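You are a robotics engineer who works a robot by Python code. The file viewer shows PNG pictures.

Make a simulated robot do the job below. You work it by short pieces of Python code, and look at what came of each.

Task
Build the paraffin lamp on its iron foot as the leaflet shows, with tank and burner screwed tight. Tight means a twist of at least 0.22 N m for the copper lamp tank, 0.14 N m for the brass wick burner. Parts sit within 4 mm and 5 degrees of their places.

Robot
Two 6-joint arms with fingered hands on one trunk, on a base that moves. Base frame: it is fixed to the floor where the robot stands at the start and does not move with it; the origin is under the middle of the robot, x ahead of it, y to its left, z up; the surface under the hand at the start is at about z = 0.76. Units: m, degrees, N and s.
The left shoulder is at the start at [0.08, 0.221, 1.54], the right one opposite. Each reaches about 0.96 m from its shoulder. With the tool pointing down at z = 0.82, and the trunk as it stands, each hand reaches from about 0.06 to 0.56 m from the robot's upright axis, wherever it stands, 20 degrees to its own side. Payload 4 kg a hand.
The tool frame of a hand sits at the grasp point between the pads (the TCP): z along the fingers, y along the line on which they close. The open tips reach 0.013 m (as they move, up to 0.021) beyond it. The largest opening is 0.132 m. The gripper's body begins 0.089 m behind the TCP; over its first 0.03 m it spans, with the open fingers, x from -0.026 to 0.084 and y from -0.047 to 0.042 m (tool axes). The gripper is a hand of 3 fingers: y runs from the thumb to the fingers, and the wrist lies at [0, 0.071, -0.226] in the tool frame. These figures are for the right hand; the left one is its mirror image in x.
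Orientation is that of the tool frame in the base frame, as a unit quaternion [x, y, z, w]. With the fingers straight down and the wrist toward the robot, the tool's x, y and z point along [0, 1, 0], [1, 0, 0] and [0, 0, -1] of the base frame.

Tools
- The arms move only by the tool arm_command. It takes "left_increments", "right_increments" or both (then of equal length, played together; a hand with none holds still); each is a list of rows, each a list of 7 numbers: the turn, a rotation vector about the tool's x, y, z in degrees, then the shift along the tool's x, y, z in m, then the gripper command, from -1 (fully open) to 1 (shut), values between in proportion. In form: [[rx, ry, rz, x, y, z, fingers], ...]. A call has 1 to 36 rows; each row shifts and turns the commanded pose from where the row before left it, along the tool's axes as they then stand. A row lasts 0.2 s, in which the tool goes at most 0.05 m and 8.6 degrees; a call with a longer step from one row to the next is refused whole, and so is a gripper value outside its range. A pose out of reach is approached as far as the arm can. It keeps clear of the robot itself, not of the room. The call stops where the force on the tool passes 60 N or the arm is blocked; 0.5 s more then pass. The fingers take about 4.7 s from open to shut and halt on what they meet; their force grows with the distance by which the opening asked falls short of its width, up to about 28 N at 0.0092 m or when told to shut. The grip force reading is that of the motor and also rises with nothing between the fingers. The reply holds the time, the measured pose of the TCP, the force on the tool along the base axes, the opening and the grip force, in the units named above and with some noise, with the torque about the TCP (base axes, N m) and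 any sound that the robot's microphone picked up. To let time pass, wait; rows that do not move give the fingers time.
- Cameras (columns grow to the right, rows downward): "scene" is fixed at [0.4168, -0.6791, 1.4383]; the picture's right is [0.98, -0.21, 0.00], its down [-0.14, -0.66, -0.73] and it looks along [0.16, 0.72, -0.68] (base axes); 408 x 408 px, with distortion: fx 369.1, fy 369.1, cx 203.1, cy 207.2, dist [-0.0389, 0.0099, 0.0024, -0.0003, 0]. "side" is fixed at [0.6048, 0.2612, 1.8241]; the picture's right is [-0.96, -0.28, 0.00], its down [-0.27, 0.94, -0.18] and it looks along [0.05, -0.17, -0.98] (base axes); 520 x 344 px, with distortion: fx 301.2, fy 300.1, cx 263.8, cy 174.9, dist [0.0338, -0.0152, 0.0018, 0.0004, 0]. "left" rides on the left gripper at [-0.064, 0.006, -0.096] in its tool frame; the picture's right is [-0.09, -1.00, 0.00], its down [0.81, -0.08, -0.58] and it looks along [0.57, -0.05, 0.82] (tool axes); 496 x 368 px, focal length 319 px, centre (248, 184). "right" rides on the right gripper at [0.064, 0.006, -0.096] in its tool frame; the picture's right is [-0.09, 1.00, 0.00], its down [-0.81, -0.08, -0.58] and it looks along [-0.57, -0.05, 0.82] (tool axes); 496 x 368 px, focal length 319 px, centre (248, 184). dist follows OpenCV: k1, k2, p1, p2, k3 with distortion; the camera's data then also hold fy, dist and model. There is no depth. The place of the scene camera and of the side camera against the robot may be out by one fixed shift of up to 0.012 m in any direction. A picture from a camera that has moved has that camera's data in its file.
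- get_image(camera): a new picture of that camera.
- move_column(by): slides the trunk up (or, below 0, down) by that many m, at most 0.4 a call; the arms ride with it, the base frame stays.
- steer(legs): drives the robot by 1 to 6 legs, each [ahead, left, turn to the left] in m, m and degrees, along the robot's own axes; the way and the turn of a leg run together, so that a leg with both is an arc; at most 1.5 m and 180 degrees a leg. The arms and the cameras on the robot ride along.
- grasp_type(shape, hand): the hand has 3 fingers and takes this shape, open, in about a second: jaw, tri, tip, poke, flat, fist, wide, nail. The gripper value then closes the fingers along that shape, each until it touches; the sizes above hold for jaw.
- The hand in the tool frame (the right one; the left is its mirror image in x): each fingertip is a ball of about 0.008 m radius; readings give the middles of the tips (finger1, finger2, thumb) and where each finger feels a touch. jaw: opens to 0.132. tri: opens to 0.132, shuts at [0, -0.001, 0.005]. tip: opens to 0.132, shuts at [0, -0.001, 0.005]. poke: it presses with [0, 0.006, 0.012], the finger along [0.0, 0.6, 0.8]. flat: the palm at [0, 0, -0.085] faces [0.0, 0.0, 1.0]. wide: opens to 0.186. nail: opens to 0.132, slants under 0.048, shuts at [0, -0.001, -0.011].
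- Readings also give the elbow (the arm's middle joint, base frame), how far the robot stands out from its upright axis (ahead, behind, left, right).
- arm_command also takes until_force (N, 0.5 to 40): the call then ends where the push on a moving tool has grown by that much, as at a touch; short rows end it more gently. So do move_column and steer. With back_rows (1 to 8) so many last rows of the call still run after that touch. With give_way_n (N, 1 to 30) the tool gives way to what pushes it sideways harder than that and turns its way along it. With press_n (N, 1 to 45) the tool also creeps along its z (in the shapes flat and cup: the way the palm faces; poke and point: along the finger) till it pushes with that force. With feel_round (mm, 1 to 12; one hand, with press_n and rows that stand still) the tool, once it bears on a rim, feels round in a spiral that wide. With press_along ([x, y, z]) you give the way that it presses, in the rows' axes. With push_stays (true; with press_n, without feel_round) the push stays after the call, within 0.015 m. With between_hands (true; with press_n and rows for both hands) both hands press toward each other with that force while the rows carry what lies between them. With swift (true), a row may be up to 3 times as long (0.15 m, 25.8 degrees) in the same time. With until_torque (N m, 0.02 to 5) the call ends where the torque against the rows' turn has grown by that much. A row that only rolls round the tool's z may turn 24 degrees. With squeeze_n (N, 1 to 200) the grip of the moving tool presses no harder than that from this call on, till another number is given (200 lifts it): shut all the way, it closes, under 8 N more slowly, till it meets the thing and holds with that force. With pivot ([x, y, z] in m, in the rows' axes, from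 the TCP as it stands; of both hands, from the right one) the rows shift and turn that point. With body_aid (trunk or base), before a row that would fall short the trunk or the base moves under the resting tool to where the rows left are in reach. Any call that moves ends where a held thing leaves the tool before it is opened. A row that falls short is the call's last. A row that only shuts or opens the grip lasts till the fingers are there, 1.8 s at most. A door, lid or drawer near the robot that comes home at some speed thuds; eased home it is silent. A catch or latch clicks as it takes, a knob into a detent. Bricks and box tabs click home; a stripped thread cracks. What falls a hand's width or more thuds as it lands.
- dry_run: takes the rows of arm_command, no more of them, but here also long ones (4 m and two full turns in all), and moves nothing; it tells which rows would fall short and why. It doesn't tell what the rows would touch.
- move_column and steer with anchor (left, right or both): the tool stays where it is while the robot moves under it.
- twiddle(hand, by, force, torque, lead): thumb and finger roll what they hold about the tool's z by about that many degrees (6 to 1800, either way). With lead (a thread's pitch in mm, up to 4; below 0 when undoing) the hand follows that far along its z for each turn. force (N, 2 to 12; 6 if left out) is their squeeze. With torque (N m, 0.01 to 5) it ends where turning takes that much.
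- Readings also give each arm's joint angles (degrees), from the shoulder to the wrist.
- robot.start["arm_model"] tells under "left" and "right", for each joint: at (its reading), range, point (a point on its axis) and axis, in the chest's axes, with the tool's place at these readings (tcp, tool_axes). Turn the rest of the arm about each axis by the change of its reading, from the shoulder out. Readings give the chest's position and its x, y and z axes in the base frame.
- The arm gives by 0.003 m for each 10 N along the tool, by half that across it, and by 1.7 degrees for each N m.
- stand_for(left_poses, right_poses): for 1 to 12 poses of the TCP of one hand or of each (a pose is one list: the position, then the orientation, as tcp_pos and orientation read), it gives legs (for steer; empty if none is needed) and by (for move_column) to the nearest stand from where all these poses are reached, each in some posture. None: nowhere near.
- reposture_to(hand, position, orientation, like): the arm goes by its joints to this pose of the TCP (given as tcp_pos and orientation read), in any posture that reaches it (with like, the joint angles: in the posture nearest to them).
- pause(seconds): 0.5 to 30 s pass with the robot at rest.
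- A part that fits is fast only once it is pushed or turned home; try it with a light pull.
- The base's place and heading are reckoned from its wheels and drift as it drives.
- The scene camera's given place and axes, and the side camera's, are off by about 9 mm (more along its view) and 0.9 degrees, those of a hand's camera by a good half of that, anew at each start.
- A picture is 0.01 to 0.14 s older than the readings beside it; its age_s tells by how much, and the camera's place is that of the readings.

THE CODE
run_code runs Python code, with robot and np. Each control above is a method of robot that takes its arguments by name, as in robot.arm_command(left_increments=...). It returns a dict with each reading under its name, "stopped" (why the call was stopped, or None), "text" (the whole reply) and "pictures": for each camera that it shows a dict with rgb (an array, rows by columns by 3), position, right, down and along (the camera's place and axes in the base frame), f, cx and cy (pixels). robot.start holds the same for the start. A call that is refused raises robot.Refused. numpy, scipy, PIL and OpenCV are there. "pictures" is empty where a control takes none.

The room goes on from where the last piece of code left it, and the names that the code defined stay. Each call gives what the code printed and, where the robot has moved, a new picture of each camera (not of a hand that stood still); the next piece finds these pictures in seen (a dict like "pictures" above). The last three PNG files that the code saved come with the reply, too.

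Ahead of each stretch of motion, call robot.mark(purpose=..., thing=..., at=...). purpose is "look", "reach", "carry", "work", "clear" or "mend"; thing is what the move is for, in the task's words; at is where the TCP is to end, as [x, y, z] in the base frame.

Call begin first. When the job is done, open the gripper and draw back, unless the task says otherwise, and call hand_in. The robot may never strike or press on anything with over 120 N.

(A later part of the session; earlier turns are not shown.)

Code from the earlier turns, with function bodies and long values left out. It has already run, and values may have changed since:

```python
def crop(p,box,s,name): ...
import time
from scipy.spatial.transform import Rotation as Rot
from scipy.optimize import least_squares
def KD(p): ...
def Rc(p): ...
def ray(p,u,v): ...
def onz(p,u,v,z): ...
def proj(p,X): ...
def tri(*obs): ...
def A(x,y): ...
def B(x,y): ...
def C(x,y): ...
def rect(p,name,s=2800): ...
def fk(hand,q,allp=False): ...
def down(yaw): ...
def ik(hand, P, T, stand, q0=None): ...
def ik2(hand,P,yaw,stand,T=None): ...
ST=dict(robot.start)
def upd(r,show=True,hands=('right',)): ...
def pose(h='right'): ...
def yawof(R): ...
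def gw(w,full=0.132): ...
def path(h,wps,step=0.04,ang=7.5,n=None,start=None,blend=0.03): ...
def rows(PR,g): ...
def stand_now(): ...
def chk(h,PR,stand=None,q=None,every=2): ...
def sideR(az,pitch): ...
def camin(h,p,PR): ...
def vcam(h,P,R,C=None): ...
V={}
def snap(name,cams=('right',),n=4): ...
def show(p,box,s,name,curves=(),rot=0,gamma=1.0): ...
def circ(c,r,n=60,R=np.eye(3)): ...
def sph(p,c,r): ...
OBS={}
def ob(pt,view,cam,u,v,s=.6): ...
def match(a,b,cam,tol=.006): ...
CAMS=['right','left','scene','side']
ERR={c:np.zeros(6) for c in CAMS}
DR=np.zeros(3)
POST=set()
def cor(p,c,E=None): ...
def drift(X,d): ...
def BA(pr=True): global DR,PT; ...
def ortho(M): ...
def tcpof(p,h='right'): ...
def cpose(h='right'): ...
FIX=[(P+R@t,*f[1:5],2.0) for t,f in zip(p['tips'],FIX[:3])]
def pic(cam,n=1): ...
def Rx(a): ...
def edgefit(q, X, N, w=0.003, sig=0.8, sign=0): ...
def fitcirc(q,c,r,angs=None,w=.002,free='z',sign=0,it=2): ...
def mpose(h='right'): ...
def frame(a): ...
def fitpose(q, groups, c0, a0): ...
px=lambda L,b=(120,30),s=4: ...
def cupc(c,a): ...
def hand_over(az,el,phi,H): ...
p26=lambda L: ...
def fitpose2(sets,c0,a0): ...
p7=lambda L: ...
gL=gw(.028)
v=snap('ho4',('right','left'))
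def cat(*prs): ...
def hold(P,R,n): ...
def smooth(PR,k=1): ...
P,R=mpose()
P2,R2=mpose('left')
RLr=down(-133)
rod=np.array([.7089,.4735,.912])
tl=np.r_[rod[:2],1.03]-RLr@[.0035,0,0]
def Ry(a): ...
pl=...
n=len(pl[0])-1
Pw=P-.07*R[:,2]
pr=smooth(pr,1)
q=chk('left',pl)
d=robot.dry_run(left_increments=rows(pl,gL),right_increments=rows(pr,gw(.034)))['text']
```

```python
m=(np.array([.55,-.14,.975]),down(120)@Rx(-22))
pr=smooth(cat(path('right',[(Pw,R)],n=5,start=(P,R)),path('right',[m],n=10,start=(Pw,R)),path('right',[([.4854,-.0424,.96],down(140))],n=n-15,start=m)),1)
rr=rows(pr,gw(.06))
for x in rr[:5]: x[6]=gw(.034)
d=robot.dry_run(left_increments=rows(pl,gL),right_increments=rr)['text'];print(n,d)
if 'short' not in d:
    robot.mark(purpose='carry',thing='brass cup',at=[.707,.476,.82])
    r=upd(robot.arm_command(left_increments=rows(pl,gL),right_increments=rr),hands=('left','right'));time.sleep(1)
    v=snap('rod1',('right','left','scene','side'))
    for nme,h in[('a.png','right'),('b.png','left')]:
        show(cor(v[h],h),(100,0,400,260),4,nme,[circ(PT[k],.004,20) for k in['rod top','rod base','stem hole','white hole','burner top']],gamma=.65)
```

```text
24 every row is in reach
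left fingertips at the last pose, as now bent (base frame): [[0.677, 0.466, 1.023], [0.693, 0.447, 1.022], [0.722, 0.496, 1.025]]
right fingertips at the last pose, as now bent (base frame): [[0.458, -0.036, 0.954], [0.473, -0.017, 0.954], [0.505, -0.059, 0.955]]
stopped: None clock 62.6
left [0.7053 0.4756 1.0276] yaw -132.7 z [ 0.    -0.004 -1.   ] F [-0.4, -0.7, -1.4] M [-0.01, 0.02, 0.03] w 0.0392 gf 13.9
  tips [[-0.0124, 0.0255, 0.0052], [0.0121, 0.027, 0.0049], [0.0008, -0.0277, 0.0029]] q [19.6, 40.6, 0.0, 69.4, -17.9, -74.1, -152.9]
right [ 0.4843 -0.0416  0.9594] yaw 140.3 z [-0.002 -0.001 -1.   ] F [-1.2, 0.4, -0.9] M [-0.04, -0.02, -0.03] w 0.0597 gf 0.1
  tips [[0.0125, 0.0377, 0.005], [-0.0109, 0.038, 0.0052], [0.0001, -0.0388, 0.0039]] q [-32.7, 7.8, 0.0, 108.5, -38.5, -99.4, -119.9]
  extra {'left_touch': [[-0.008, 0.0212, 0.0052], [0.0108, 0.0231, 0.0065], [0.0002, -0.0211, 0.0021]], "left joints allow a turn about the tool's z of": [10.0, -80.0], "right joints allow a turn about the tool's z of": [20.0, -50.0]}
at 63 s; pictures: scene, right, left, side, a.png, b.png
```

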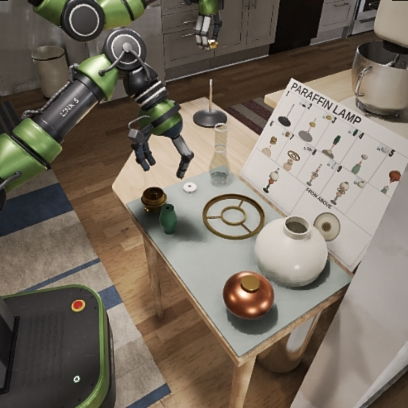

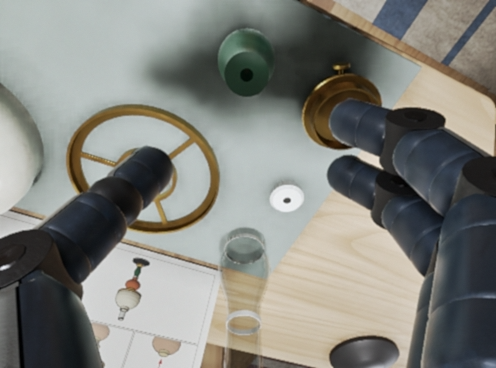

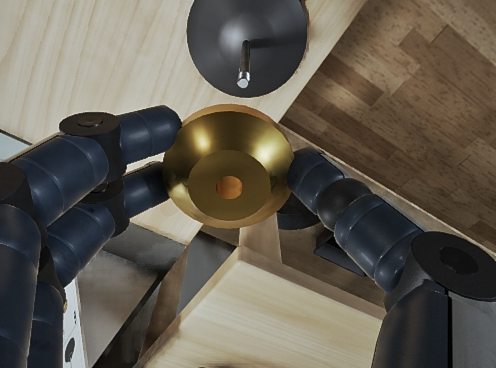

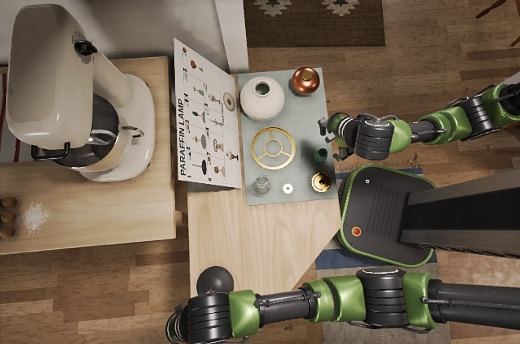

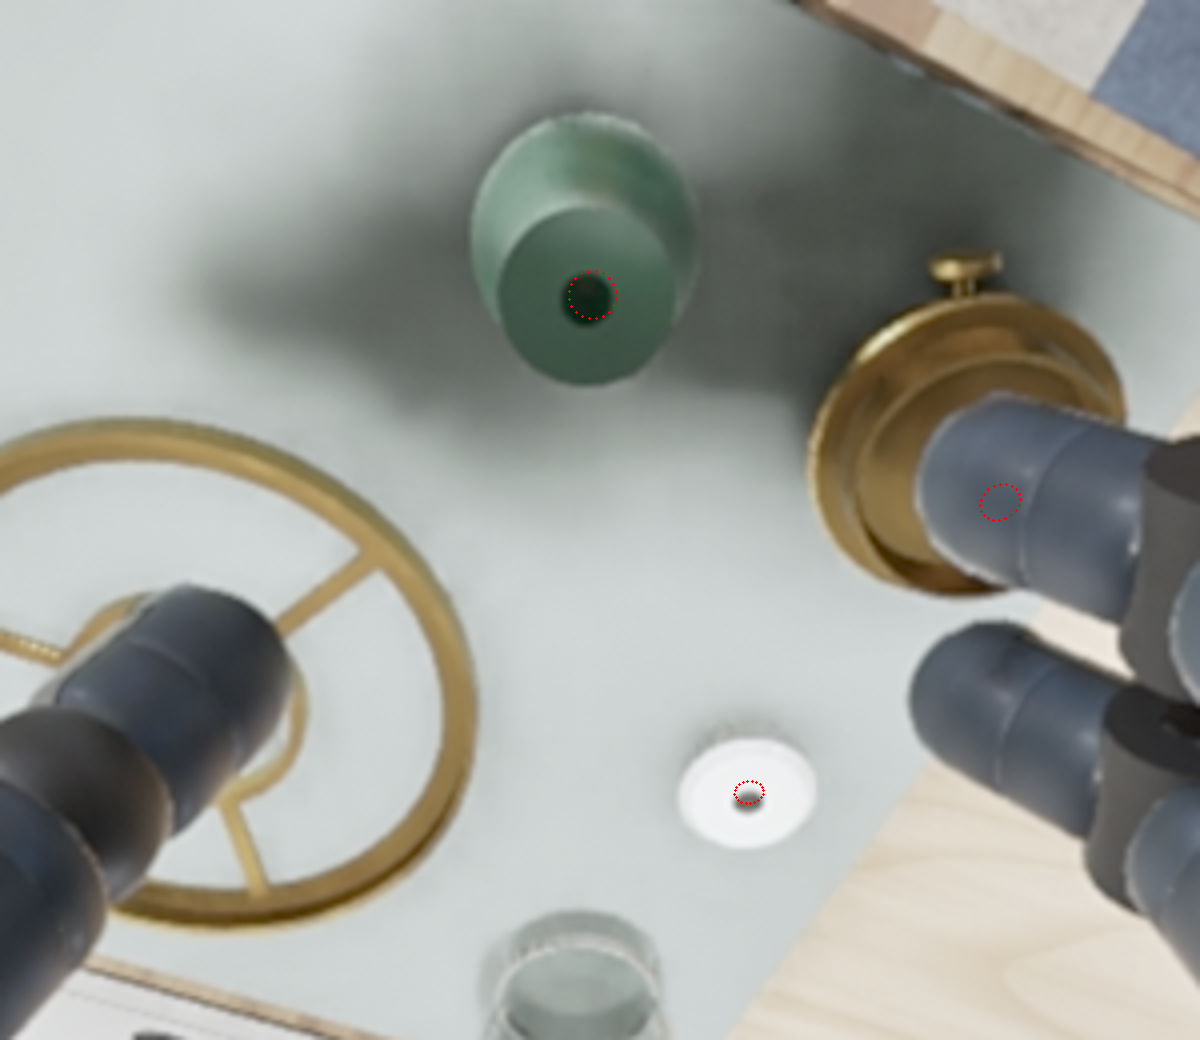

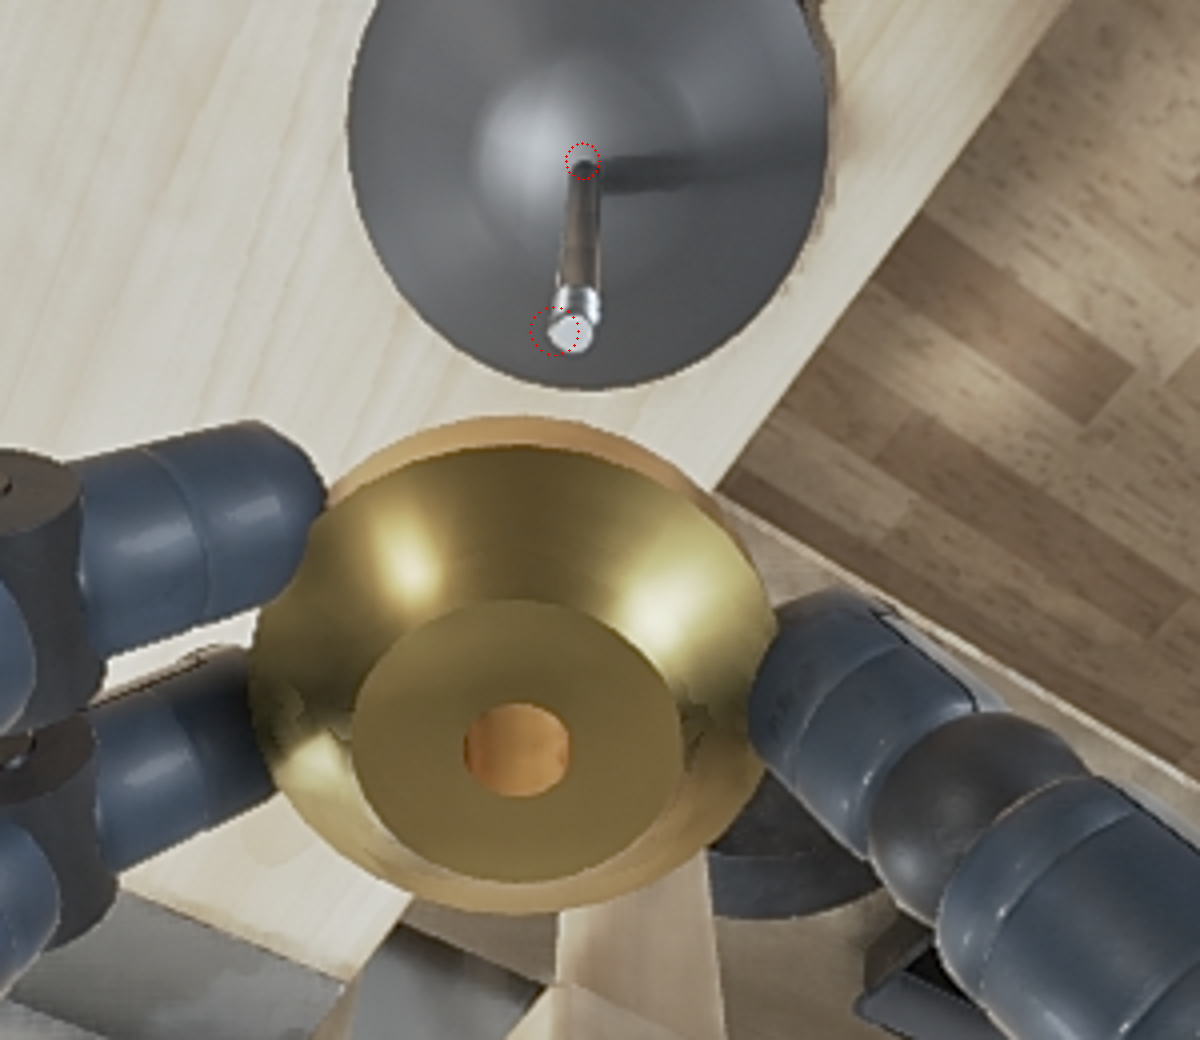

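```python
r=upd(robot.move_column(by=-0.04),hands=('left','right'));time.sleep(1);print(ST['chest position'],ST['left_elbow'],ST['right_elbow'])
v=snap('rod2',('right','left','scene'))
show(v['left'],(190,0,300,130),9,'a.png',gamma=.7)
show(V['rod1']['left'],(190,0,300,130),9,'b.png',gamma=.7)
show(v['right'],(0,0,496,368),2.6,'c.png',gamma=.8)
```

```text
stopped: None clock 63.6
left [0.7055 0.4765 0.9898] yaw -132.7 z [-0.    -0.006 -1.   ] F [0.2, 0.3, -1.6] M [0.01, 0.01, -0.02] w 0.0392 gf 13.9
  tips [[-0.0124, 0.0255, 0.0052], [0.0121, 0.027, 0.0049], [0.0008, -0.0277, 0.0029]] q [19.6, 40.8, 0.0, 69.3, -17.9, -74.1, -152.9]
right [ 0.4835 -0.0426  0.9187] yaw 140.3 z [ 0.  0. -1.] F [-0.5, 0.2, -0.2] M [-0.03, -0.02, -0.02] w 0.0597 gf 0.0
  tips [[0.0125, 0.0377, 0.005], [-0.0109, 0.038, 0.0052], [0.0001, -0.0388, 0.0039]] q [-32.8, 7.8, 0.0, 108.5, -38.5, -99.4, -119.8]
  extra {'left_touch': [[-0.0075, 0.0214, 0.0052], [0.0109, 0.0241, 0.0058], [0.0004, -0.0215, 0.003]]}
[0.0047, 0.0026, 1.3951] [0.3357, 0.3133, 1.1323] [0.1556, -0.1723, 1.0241]
at 64 s; pictures: scene, right, left, side, a.png, b.png, c.png
```

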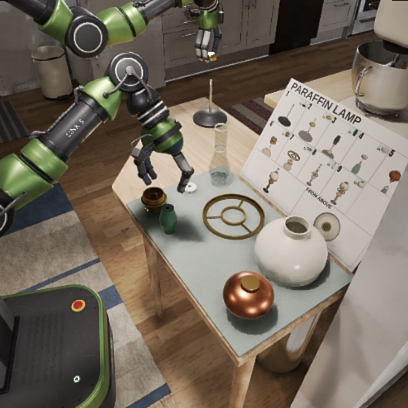

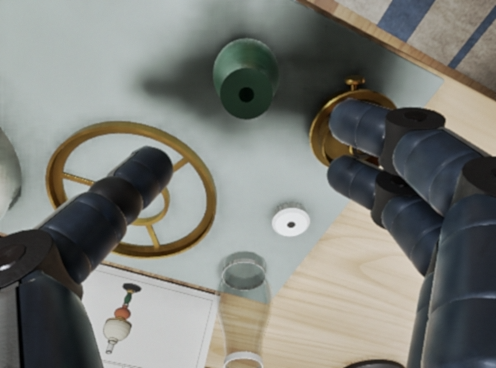

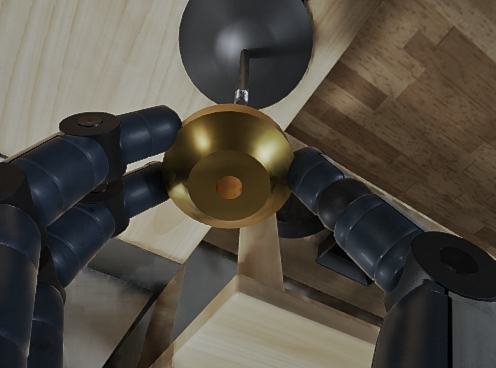

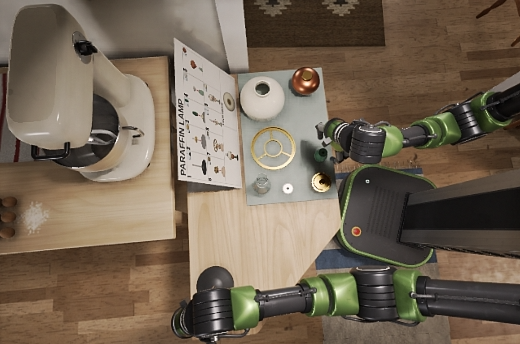

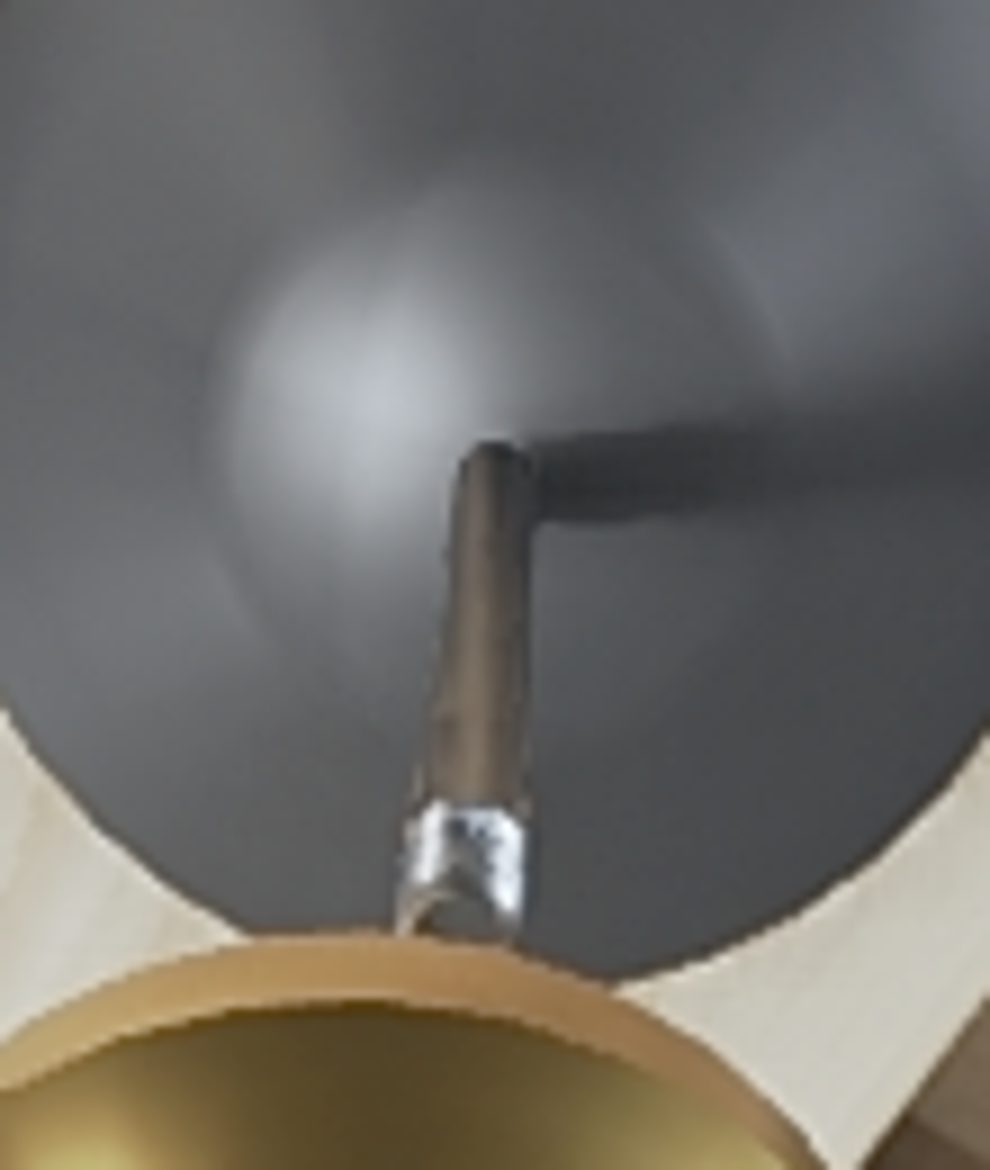

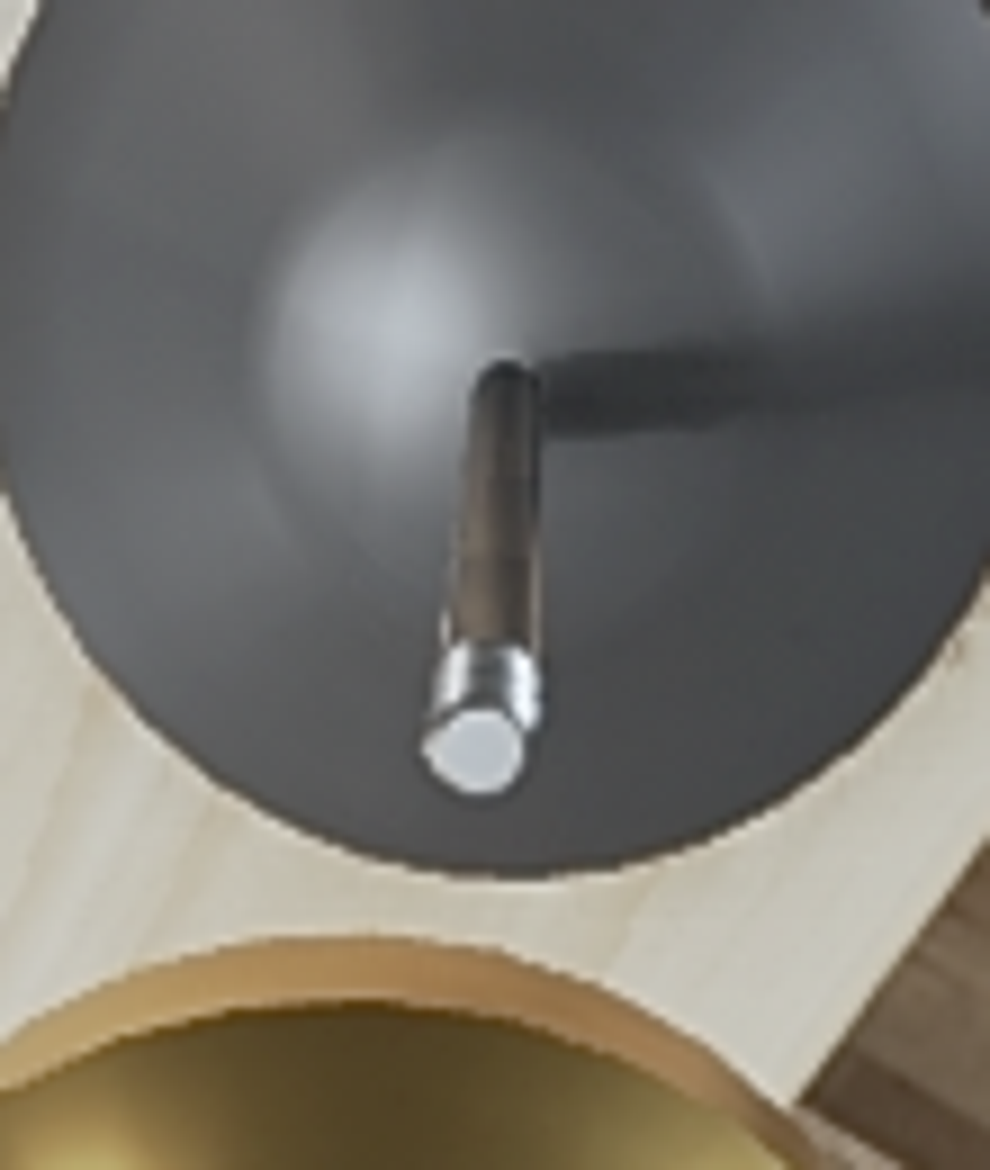

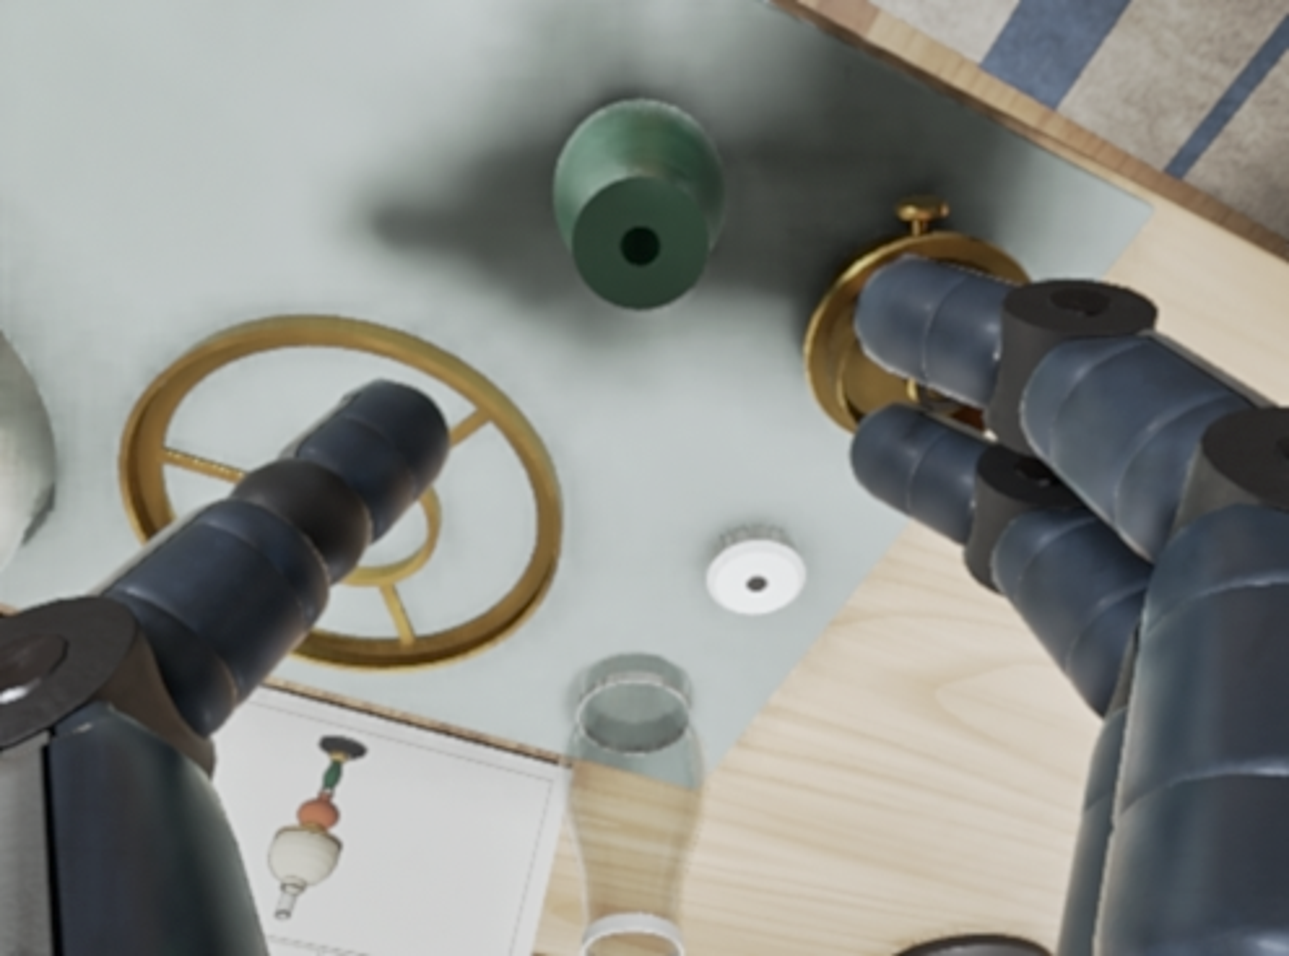

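```python
def toolcam(h): return vcam(h,np.zeros(3),np.eye(3))
FIXT=[(t,'right',*f[3:5],2.0) for t,f in zip(V['cup1']['right']['tips'],FIX[:3])]
FIXT+=[(t,'left',*(proj(cor(toolcam('left'),'left'),t)[0]+[-1.5,-2]),2.5) for t in V['ho1']['left']['tips']]
ob('rod top','rod1','left',190+479/9,751/9,.4);ob('rod base','rod1','left',190+506/9,397/9,.6);ob('rod base','rod2','left',190+494/9,482/9,.6);ob('rod top','rod2','left',190+458/9,952/9,1.)
ob('rod top','rod1','scene',210.7,79.7,.8)
ob('stem hole','rod1','right',100+586/4,299/4,.3);ob('white hole','rod1','right',100+748/4,802/4,.4)
ob('stem hole','rod2','right',640/2.6,246/2.6,.3);ob('white hole','rod2','right',757/2.6,583/2.6,.4);ob('mat c2','rod2','right',1155/2.6,208/2.6,.8)
ob('white hole','ho1','right',170+741/5,60+253/5,1.)
ob('shade top','ho1','left',972/2.6,411/2.6,1.5);ob('mat c1','ho1','left',441/2.6,198/2.6,1.);ob('mat c1','ho2','left',80+224/3.4,252/3.4,1.)
ob('mat c1','cup1','right',60+238/3.5,20+684/3.5,1.);ob('mat c1','cup17','right',176,341,1.5)
ob('chim mid','rod1','right',243.3,322,1.);ob('chim mid','cup1','left',220+819/5,290-765/5,.8);ob('chim mid','cup2','left',180+474/4,290-616/4,.8);ob('chim mid','0','scene',195+310/12,110+458/12,.8)
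def avgcam(p,c):
    if c not in('left','right') or 'tcp' not in p: return p
    P,R=tcpof(p,c);q=dict(p);q.update(vcam(c,(P+p['tcp'][0])/2,ortho(R+p['tcp'][1])));return q
VERT=[('rod top','rod base'),('chim top','chim mid')];ZK={'mat c1':.7678,'mat c2':.7678,'mat c3':.7678}
def proj0(p,X):
    c=(X-p['position'])@Rc(p).T;x=c[:,:2]/c[:,2:]
    if 'dist' in p:
        k1,k2,p1,p2,_=p['dist'];r2=(x**2).sum(1);a,b=x.T;s=1+k1*r2+k2*r2**2
        x=np.c_[a*s+2*p1*a*b+p2*(r2+2*a*a),b*s+p1*(r2+2*b*b)+2*p2*a*b]
    return x*[p['f'],p.get('fy',p['f'])]+[p['cx'],p['cy']]
def BA(pr=True):
    global PT,DR,NU
    ks=[k for k in OBS if len(OBS[k])>1 and (not k.startswith('s_') or int(k.split('_')[-1])%3==0)]
    X0=[tri(*[(cor(V[v][c],c),u,w) for v,c,u,w,s in OBS[k]])[0] for k in ks];G={}
    for i,k in enumerate(ks):
        for v,c,u,w,s in OBS[k]: G.setdefault((v,c),[]).append((i,u,w,s))
    G={k:np.array(g) for k,g in G.items()};hv=[k for k in G if k[1] in('left','right')];AC={k:avgcam(V[k[0]][k[1]],k[1]) for k in G};o=27+6*len(hv)
    fl=[i for i,k in enumerate(ks) if k.startswith('s_') and abs(X0[i][2])<.1];TC={h:toolcam(h) for h in('left','right')}
    def f(x):
        E={c:x[6*i:6*i+6] for i,c in enumerate(CAMS)};d=x[24:27];N=dict(zip(hv,x[27:o].reshape(-1,6)));X=x[o:].reshape(-1,3);res=[]
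        for (v,c),g in G.items():
            Y=X[g[:,0].astype(int)]
            if v in POST and c in('left','right'): Y=drift(Y,d)
            r=((proj0(cor(AC[v,c],c,{c:E[c]+N.get((v,c),0)}),Y)-g[:,1:3])/g[:,3:4]).ravel(); res.append(np.sign(r)*np.sqrt(4*np.log1p(r*r/4)))
        for Y,c,u,w,s in FIXT: res.append((proj0(cor(TC[c],c,E),Y[None])[0]-[u,w])/s)
        for c in CAMS: res.append(E[c]/(np.array([.005,.005,.008,.009,.009,.009])*(.6 if c in('left','right') else 1.5)))
        res.append((x[27:o].reshape(-1,6)/([.0007]*3+[.0012]*3)).ravel())
        for a,b in VERT: res.append((X[ks.index(a),:2]-X[ks.index(b),:2])/.0002)
        for k,z in ZK.items(): res.append([(X[ks.index(k),2]-z)/.001])
        res.append(d/[.02,.02,.03]);res.append((X[fl,2]-.003)/.02)
        return np.concatenate(res)
    s=least_squares(f,np.r_[np.concatenate([ERR[c] for c in CAMS]),DR,np.zeros(o-27),np.ravel(X0)],x_scale='jac',max_nfev=12)
    sd_=np.sqrt(np.diag(np.linalg.pinv(s.jac.T@s.jac)))
    for i,c in enumerate(CAMS):
        ERR[c]=s.x[6*i:6*i+6]; print(c,ERR[c],sd_[6*i:6*i+6])
    DR=s.x[24:27];print('drift',DR,'cost',s.cost,len(s.fun));NU=dict(zip(hv,s.x[27:o].reshape(-1,6)))
    PT=dict(zip(ks,s.x[o:].reshape(-1,3)))
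    for i,k in enumerate(ks):
        if not k.startswith(('s_','d','mat','table')): print(k,drift(PT[k],DR),sd_[o+3*i:o+3+3*i])
t=time.time();BA();print(time.time()-t)
def cam(k,c): return cor(avgcam(V[k][c],c),c,{c:ERR[c]+NU.get((k,c),0)})
# cup shape from the view in which it lay flat
q=cam('cup9','right');c=fitcirc(q,onz(q,120+528/4,50+559/4,.7833),.0045,free='r');print(c);c=c[0]
print(fitcirc(q,c,.014,free='r',w=.001));az=132
near=np.arange(az-50,az+51,8);far=np.arange(az+130,az+231,8)
def fithr(q,c,h,r_,angs,w=.001):
    a=np.radians(angs);N=np.c_[np.cos(a),np.sin(a),0*a];uv,_=edgefit(q,c+[0,0,h]+r_*N,N,w)
    f=lambda x:np.array([np.linalg.norm(onz(q,*p,c[2]+x[0])[:2]-c[:2])-(x[1] if len(x)>1 else r_) for p in uv])
    return least_squares(f,[h,r_] if np.ptp(angs)>120 else [h],loss='cauchy',f_scale=.0002).x
x=fithr(q,c,-.008,.0243,np.r_[near,far]);print(x,fithr(q,c,-.0155,x[1],near))
```

```text
right [-0.001   0.0037 -0.0008 -0.0022  0.0005 -0.0073] [0.0005 0.0005 0.0009 0.002  0.0024 0.0029]
left [0.0054 0.0005 0.0019 0.0038 0.0024 0.0044] [0.0007 0.0006 0.0011 0.002  0.0023 0.0028]
scene [ 0.0071  0.0034  0.0127  0.0019 -0.008   0.0008] [0.0033 0.0038 0.0029 0.004  0.0037 0.0033]
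side [ 0.0012 -0.0046  0.0058  0.0006 -0.0008 -0.0061] [0.0051 0.0048 0.0028 0.0046 0.005  0.0026]
drift [-0. -0. -0.] cost 35.430205351958364 539
cup hole [ 0.576  -0.2082  0.7829] [0.0005 0.0006 0.0011]
stem hole [ 0.4854 -0.0428  0.8417] [0.0006 0.0007 0.0017]
white hole [0.5637 0.097  0.7802] [0.0006 0.0008 0.0009]
burner top [0.4607 0.0502 0.8213] [0.0017 0.0025 0.0032]
ring c [ 0.6525 -0.0316  0.7719] [0.0013 0.0018 0.0016]
shade top [ 0.7356 -0.1871  0.8798] [0.001  0.0011 0.0013]
chim top [0.6515 0.1155 0.9458] [0.0008 0.001  0.0009]
rod base [0.7106 0.4736 0.7923] [0.0007 0.0007 0.0019]
rod top [0.7105 0.4735 0.9103] [0.0006 0.0007 0.0013]
tank top [ 0.6053 -0.2928  0.8538] [0.0007 0.001  0.0011]
chim mid [0.6515 0.1155 0.8786] [0.0008 0.001  0.0009]
4.442366361618042
(array([ 0.5728, -0.2109,  0.7833]), np.float64(0.00434), 0.0)
(array([ 0.5728, -0.2108,  0.7833]), np.float64(0.01375), 8e-05)
[-0.0079  0.0237] [-0.0154]
at 64 s; pictures: none, as the robot has not moved
```

```python
def autofit(q,model,c,a,w=.0012,it=3):
    # model: (h,r,angles); angle 0 is the side nearest the camera
    for k in range(it):
        x=q['position']-c;x-=a*(x@a);x/=np.linalg.norm(x);y=np.cross(a,x);sets=[]
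        for h,r_,an in model:
            an=np.radians(an);N=np.outer(np.cos(an),x)+np.outer(np.sin(an),y)
            sets.append((h,r_,edgefit(q,c+h*a+r_*N,N,w if k else w*1.3)[0]))
        o=q['position'];D=[np.array([ray(q,*p)[1] for p in s[2]]) for s in sets];F=frame(a)
        def ax(x): b=F@[x[3],x[4],1];return b/np.linalg.norm(b)
        def f(x):
            b=ax(x);res=[]
            for (h,r_,_),d in zip(sets,D):
                cc=x[:3]+h*b;Y=o+d*(((cc-o)@b)/(d@b))[:,None];res.append(np.linalg.norm(Y-cc,axis=1)-r_)
            return np.concatenate(res)
        s=least_squares(f,np.r_[c,0,0],x_scale=[.001]*3+[.05]*2,loss='cauchy',f_scale=.00015,gtol=1e-14);c,a=s.x[:3],ax(s.x)
    return c,a,float(np.median(abs(s.fun)))
def intool(p,h): q=cor(toolcam(h),h);q['rgb']=p['rgb'];return q
al=np.arange(0,360,12);ne=np.arange(-45,46,7.5);fa=np.arange(130,231,10)
CUPM=[(.0154,.00434,al),(.0154,.01375,al),(.0075,.0237,np.r_[ne,fa]),(0,.0237,ne)]
for k in['rod1','rod2']:
    q=intool(V[k]['left'],'left');t=onz(q,100+517/4,750/4,-.008)
    c,a,e=autofit(q,CUPM[:2],t+[0,0,.0154],np.array([0,0,-1.]));print(c,a,e)
    c,a,e=autofit(q,CUPM,c,a);print(' ',c,a,e)
show(q,(150,90,320,240),6,'a.png',[circ(c+h*a,r_,70,frame(a)) for h,r_,_ in CUPM],gamma=.7)
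cupL=(c,a)
q=intool(V['cup9']['right'],'right');P,R=tcpof(V['cup9']['right']);t=onz(q,120+528/4,50+559/4,-.0165)
c,a,e=autofit(q,CUPM,t+[0,0,.0154],np.array([0,0,-1.]));print('check',R@a,e)
for k in['rod1','rod2']: print(tcpof(V[k]['left'],'left')[0],V[k]['left']['tcp'][0],NU[k,'left'])
```

```text
[0.0012 0.0015 0.0064] [-0.0882 -0.0278 -0.9957] 0.00011164405541076164
  [0.0012 0.0015 0.0066] [-0.0798 -0.0279 -0.9964] 8.082830533408074e-05
[0.0009 0.0016 0.0061] [-0.0798 -0.0302 -0.9964] 0.00010888253856868339
  [0.0011 0.0015 0.0065] [-0.0776 -0.0284 -0.9966] 8.687983917095299e-05
check [-0.0016 -0.0028  1.    ] 4.479987964515694e-05
[0.7053 0.4765 1.0298] [0.7053 0.4756 1.0276] [-0.     -0.0004 -0.0001 -0.0003  0.0002  0.0001]
[0.7052 0.4783 0.9904] [0.7055 0.4765 0.9898] [-0.0003  0.0001  0.0001  0.0002  0.0002  0.0001]
at 64 s; pictures: a.png
```

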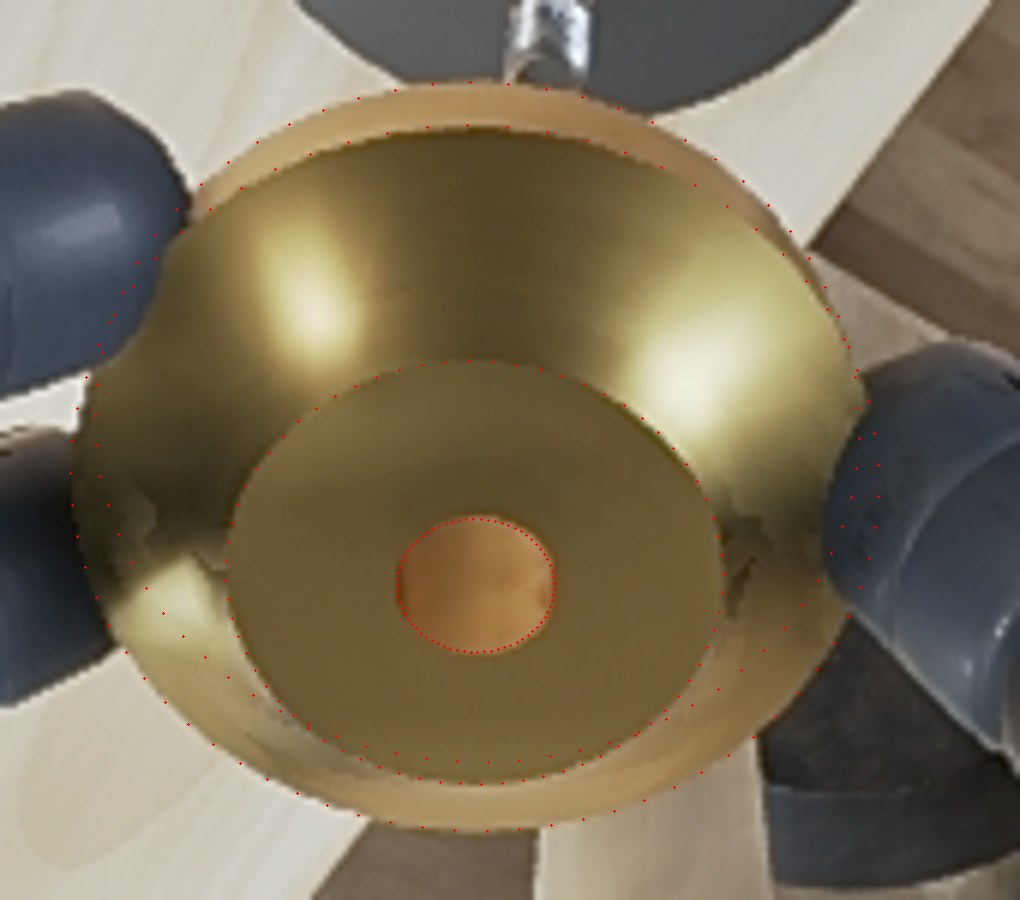

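```python
def level(R,a):
    w=R@a;k=np.cross(w,[0,0,1]);return Rot.from_rotvec(k/max(np.linalg.norm(k),1e-9)*np.arccos(np.clip(w[2]/np.linalg.norm(w),-1,1))).as_matrix()@R
def vrows(R,dz,n,g): return [[0,0,0,*map(float,R.T@[0,0,dz]),g] for _ in range(n)]
cL=np.array([.0012,.0015,.0065]);aL=np.array([-.079,-.028,-.9965])
P2,R2=mpose('left');RT=level(R2,aL);rod=PT['rod top'].copy()
tg=rod+[0,0,.007]-RT@cL
pl=path('left',[(tg+[0,0,.02],RT),(tg,RT)],step=.014,ang=2,start=(P2,R2))
robot.mark(purpose='carry',thing='brass cup',at=[*map(float,tg[:2]),.825])
r=upd(robot.arm_command(left_increments=rows(pl,gL)),hands=('left',))
P2,R2=mpose('left');print('target',tg,'is',P2,pose('left')[0],'axis',R2@aL)
v=snap('rod3',('left',));q=cam('rod3','left')
show(q,(150,0,340,140),6,'a.png',[circ([*rod[:2],z],.004,24) for z in[.7923,.81,.83]],gamma=.6)
for k in['rod1','rod2','rod3']:
    print(fitcirc(cam(k,'left'),[*rod[:2],.768],.065,angs=np.r_[np.arange(-160,-95,5),np.arange(10,75,5)],w=.004,free='r',sign=1))
```

```text
stopped: None clock 65.4
left [0.7098 0.4741 0.9216] yaw -132.8 z [-0.035  0.074 -0.997] F [0.1, 0.1, -0.8] M [-0.06, 0.0, -0.01] w 0.0391 gf 13.4
  tips [[-0.0124, 0.0255, 0.0052], [0.0121, 0.027, 0.0049], [0.0008, -0.0277, 0.0029]] q [17.3, 40.1, 0.0, 58.6, -25.1, -64.4, -147.7]
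  extra {'left_touch': [[-0.0082, 0.0205, 0.0057], [0.0109, 0.0232, 0.006], [0.0, -0.0212, 0.0026]], "left joints allow a turn about the tool's z of": [20.0, -50.0]}
target [0.7109 0.4749 0.9239] is [0.7102 0.474  0.9222] [0.7098 0.4741 0.9216] axis [-0.0035  0.0001  1.    ]
(array([0.7117, 0.4739, 0.768 ]), np.float64(0.06201), 0.00012)
(array([0.7111, 0.474 , 0.768 ]), np.float64(0.0622), 8e-05)
(array([0.7103, 0.474 , 0.768 ]), np.float64(0.06207), 0.00011)
at 65 s; pictures: scene, left, side, a.png
```

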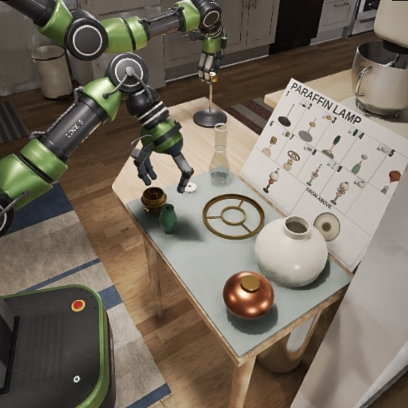

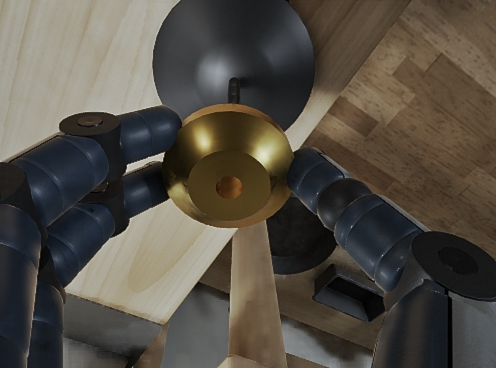

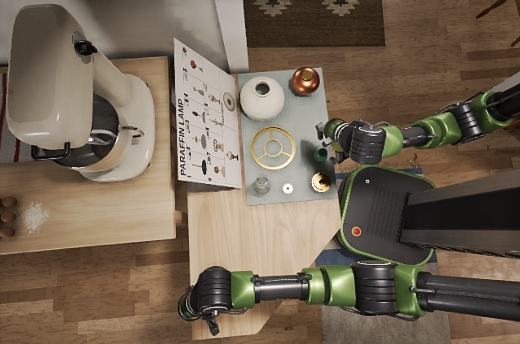

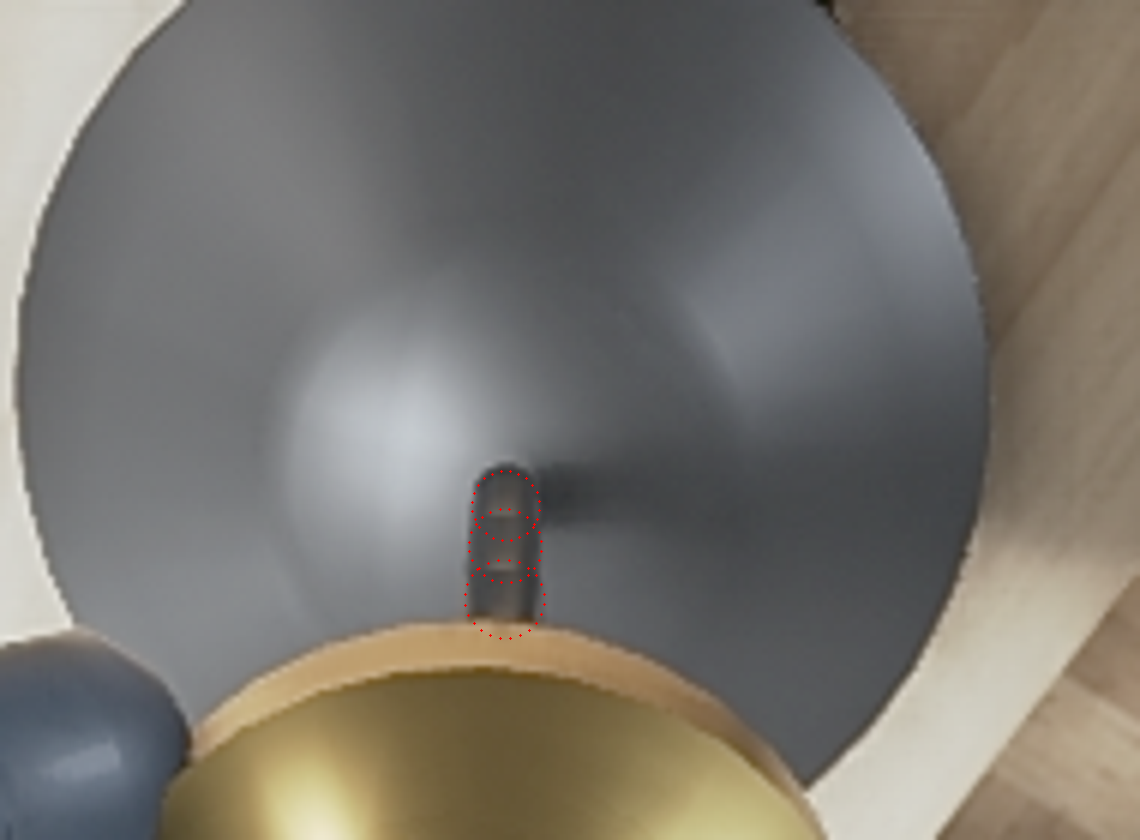

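```python
rw=[[0,0,0,*map(float,R2.T@[0,.001,-.001]),gL]]+vrows(R2,-.0015,8,gL)+vrows(R2,-.003,5,gL)
r=upd(robot.arm_command(left_increments=rw,until_force=2.5),hands=('left',))
v=snap('rod4',('left',));q=intool(v['left'],'left');print(autofit(q,CUPM[1:],cL,aL),mpose('left')[0])
```

```text
stopped: stopped in row 13 (left hand): the force on the tool changed by as much as was asked; the commanded pose now lies on the row's line, as far along as the tool got clock 68.5
left [0.7102 0.4757 0.9035] yaw -132.8 z [-0.033  0.075 -0.997] F [-0.4, -0.1, -0.7] M [-0.04, 0.03, -0.02] w 0.0396 gf 14.1
  tips [[-0.0124, 0.0249, 0.0045], [0.0121, 0.027, 0.0049], [-0.0006, -0.0288, 0.0041]] q [17.5, 40.1, 0.0, 55.5, -25.7, -61.5, -146.3]
  extra {'left_touch': [[-0.0077, 0.0209, 0.0049], [0.0116, 0.0233, 0.0049], [0.0006, -0.0225, 0.003]], "left joints allow a turn about the tool's z of": [20.0, -50.0], 'stopped in row 13 (left hand)': "the force on the tool changed by as much as was asked; the commanded pose now lies on the row's line, as far along as the tool got"}
(array([0.0011, 0.0015, 0.0061]), array([-0.0913, -0.037 , -0.9951]), 7.099780376727122e-05) [0.7106 0.4764 0.9036]
at 69 s; pictures: scene, left, side
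```

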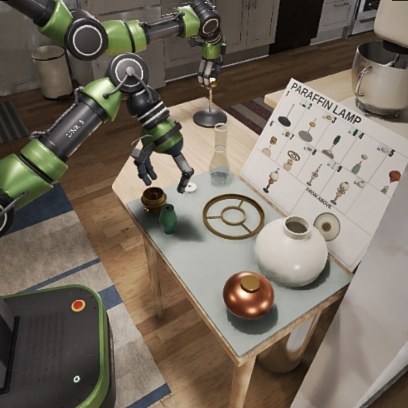

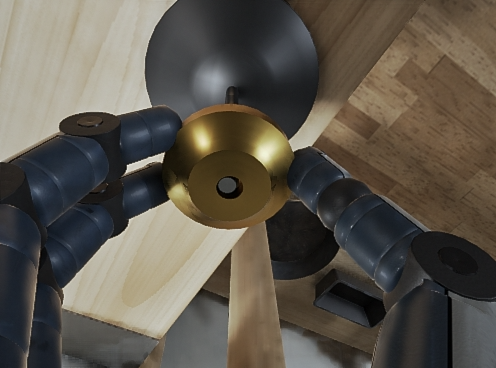

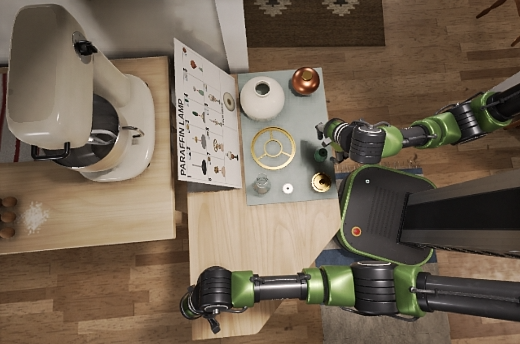

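```python
P2,R2=mpose('left')
rw=[[0,0,0,*map(float,R2.T@[0,-.0006,-.003]),gL]]+vrows(R2,-.005,14,gL)
r=upd(robot.arm_command(left_increments=rw,until_force=5),hands=('left',))
v=snap('rod5',('left',));q=intool(v['left'],'left');print(autofit(q,CUPM[1:],cL,aL),mpose('left')[0])
```

```text
stopped: None clock 72.2
left [0.7097 0.4748 0.8305] yaw -132.7 z [-0.033  0.075 -0.997] F [0.4, 2.4, -1.8] M [0.01, -0.04, 0.01] w 0.0396 gf 14.2
  tips [[-0.0124, 0.0249, 0.0045], [0.0121, 0.027, 0.0049], [-0.0006, -0.0288, 0.0041]] q [17.4, 42.6, 0.0, 38.7, -30.6, -48.8, -137.9]
  extra {'left_touch': [[-0.0081, 0.0217, 0.0057], [0.0109, 0.0218, 0.0049], [0.0001, -0.022, 0.0028]], "left joints allow a turn about the tool's z of": [20.0, -20.0]}
(array([0.0011, 0.0013, 0.0063]), array([-0.0879, -0.0443, -0.9951]), 7.891125038836377e-05) [0.71   0.4751 0.8315]
at 72 s; pictures: scene, left, side
```

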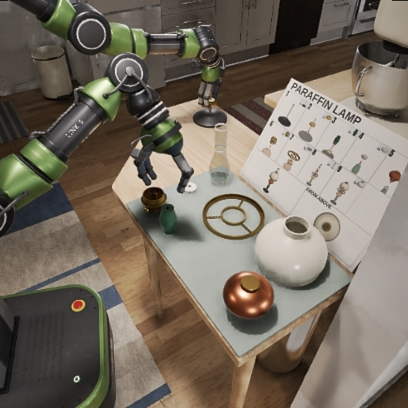

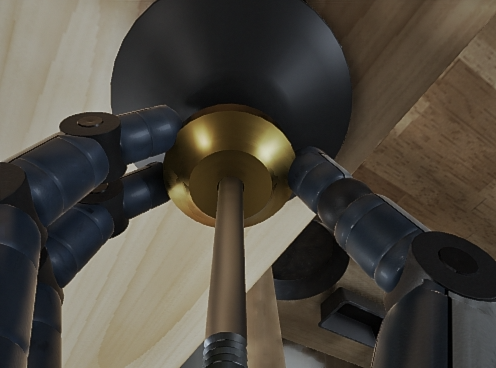

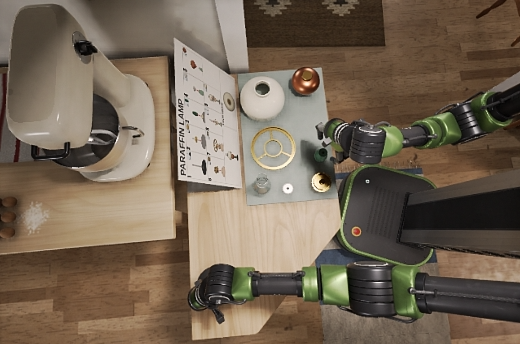

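```python
P2,R2=mpose('left')
rw=[[0,0,0,*map(float,R2.T@[0,.0004,-.003]),gL],[0,0,0,0,0,0,gw(.06)]]
r=upd(robot.arm_command(left_increments=rw),hands=('left',));time.sleep(1.5)
v=snap('rod6',('left','scene'));q=cam('rod6','left')
c,a,e=autofit(q,[(.0154,.01375,np.arange(-120,121,12)),(.0075,.0237,np.arange(-140,141,10))],np.r_[rod[:2],.7923],np.array([0,0,1.]),w=.002);print(c,a,e)
show(q,(130,60,330,368),4,'a.png',[circ(c+h*a,r_,40,frame(a)) for h,r_,_ in CUPM],gamma=.6)
show(q,(190,290,270,368),12,'b.png',[circ([*c[:2],z],.0037,40) for z in[.895,.900]],gamma=.5)
```

```text
stopped: None clock 73.7
left [0.7096 0.4744 0.8264] yaw -132.8 z [-0.033  0.075 -0.997] F [-0.7, 0.2, 0.1] M [0.02, 0.01, -0.02] w 0.0598 gf 0.0
  tips [[-0.0121, 0.0376, 0.0053], [0.0122, 0.0379, 0.005], [0.0003, -0.0385, 0.0037]] q [17.4, 42.9, 0.0, 37.5, -30.8, -48.1, -137.4]
  extra {"left joints allow a turn about the tool's z of": [20.0, -20.0]}
[0.7096 0.474  0.7927] [-0.003   0.0009  1.    ] 5.56944342121413e-05
at 74 s; pictures: scene, left, side, a.png, b.png
```

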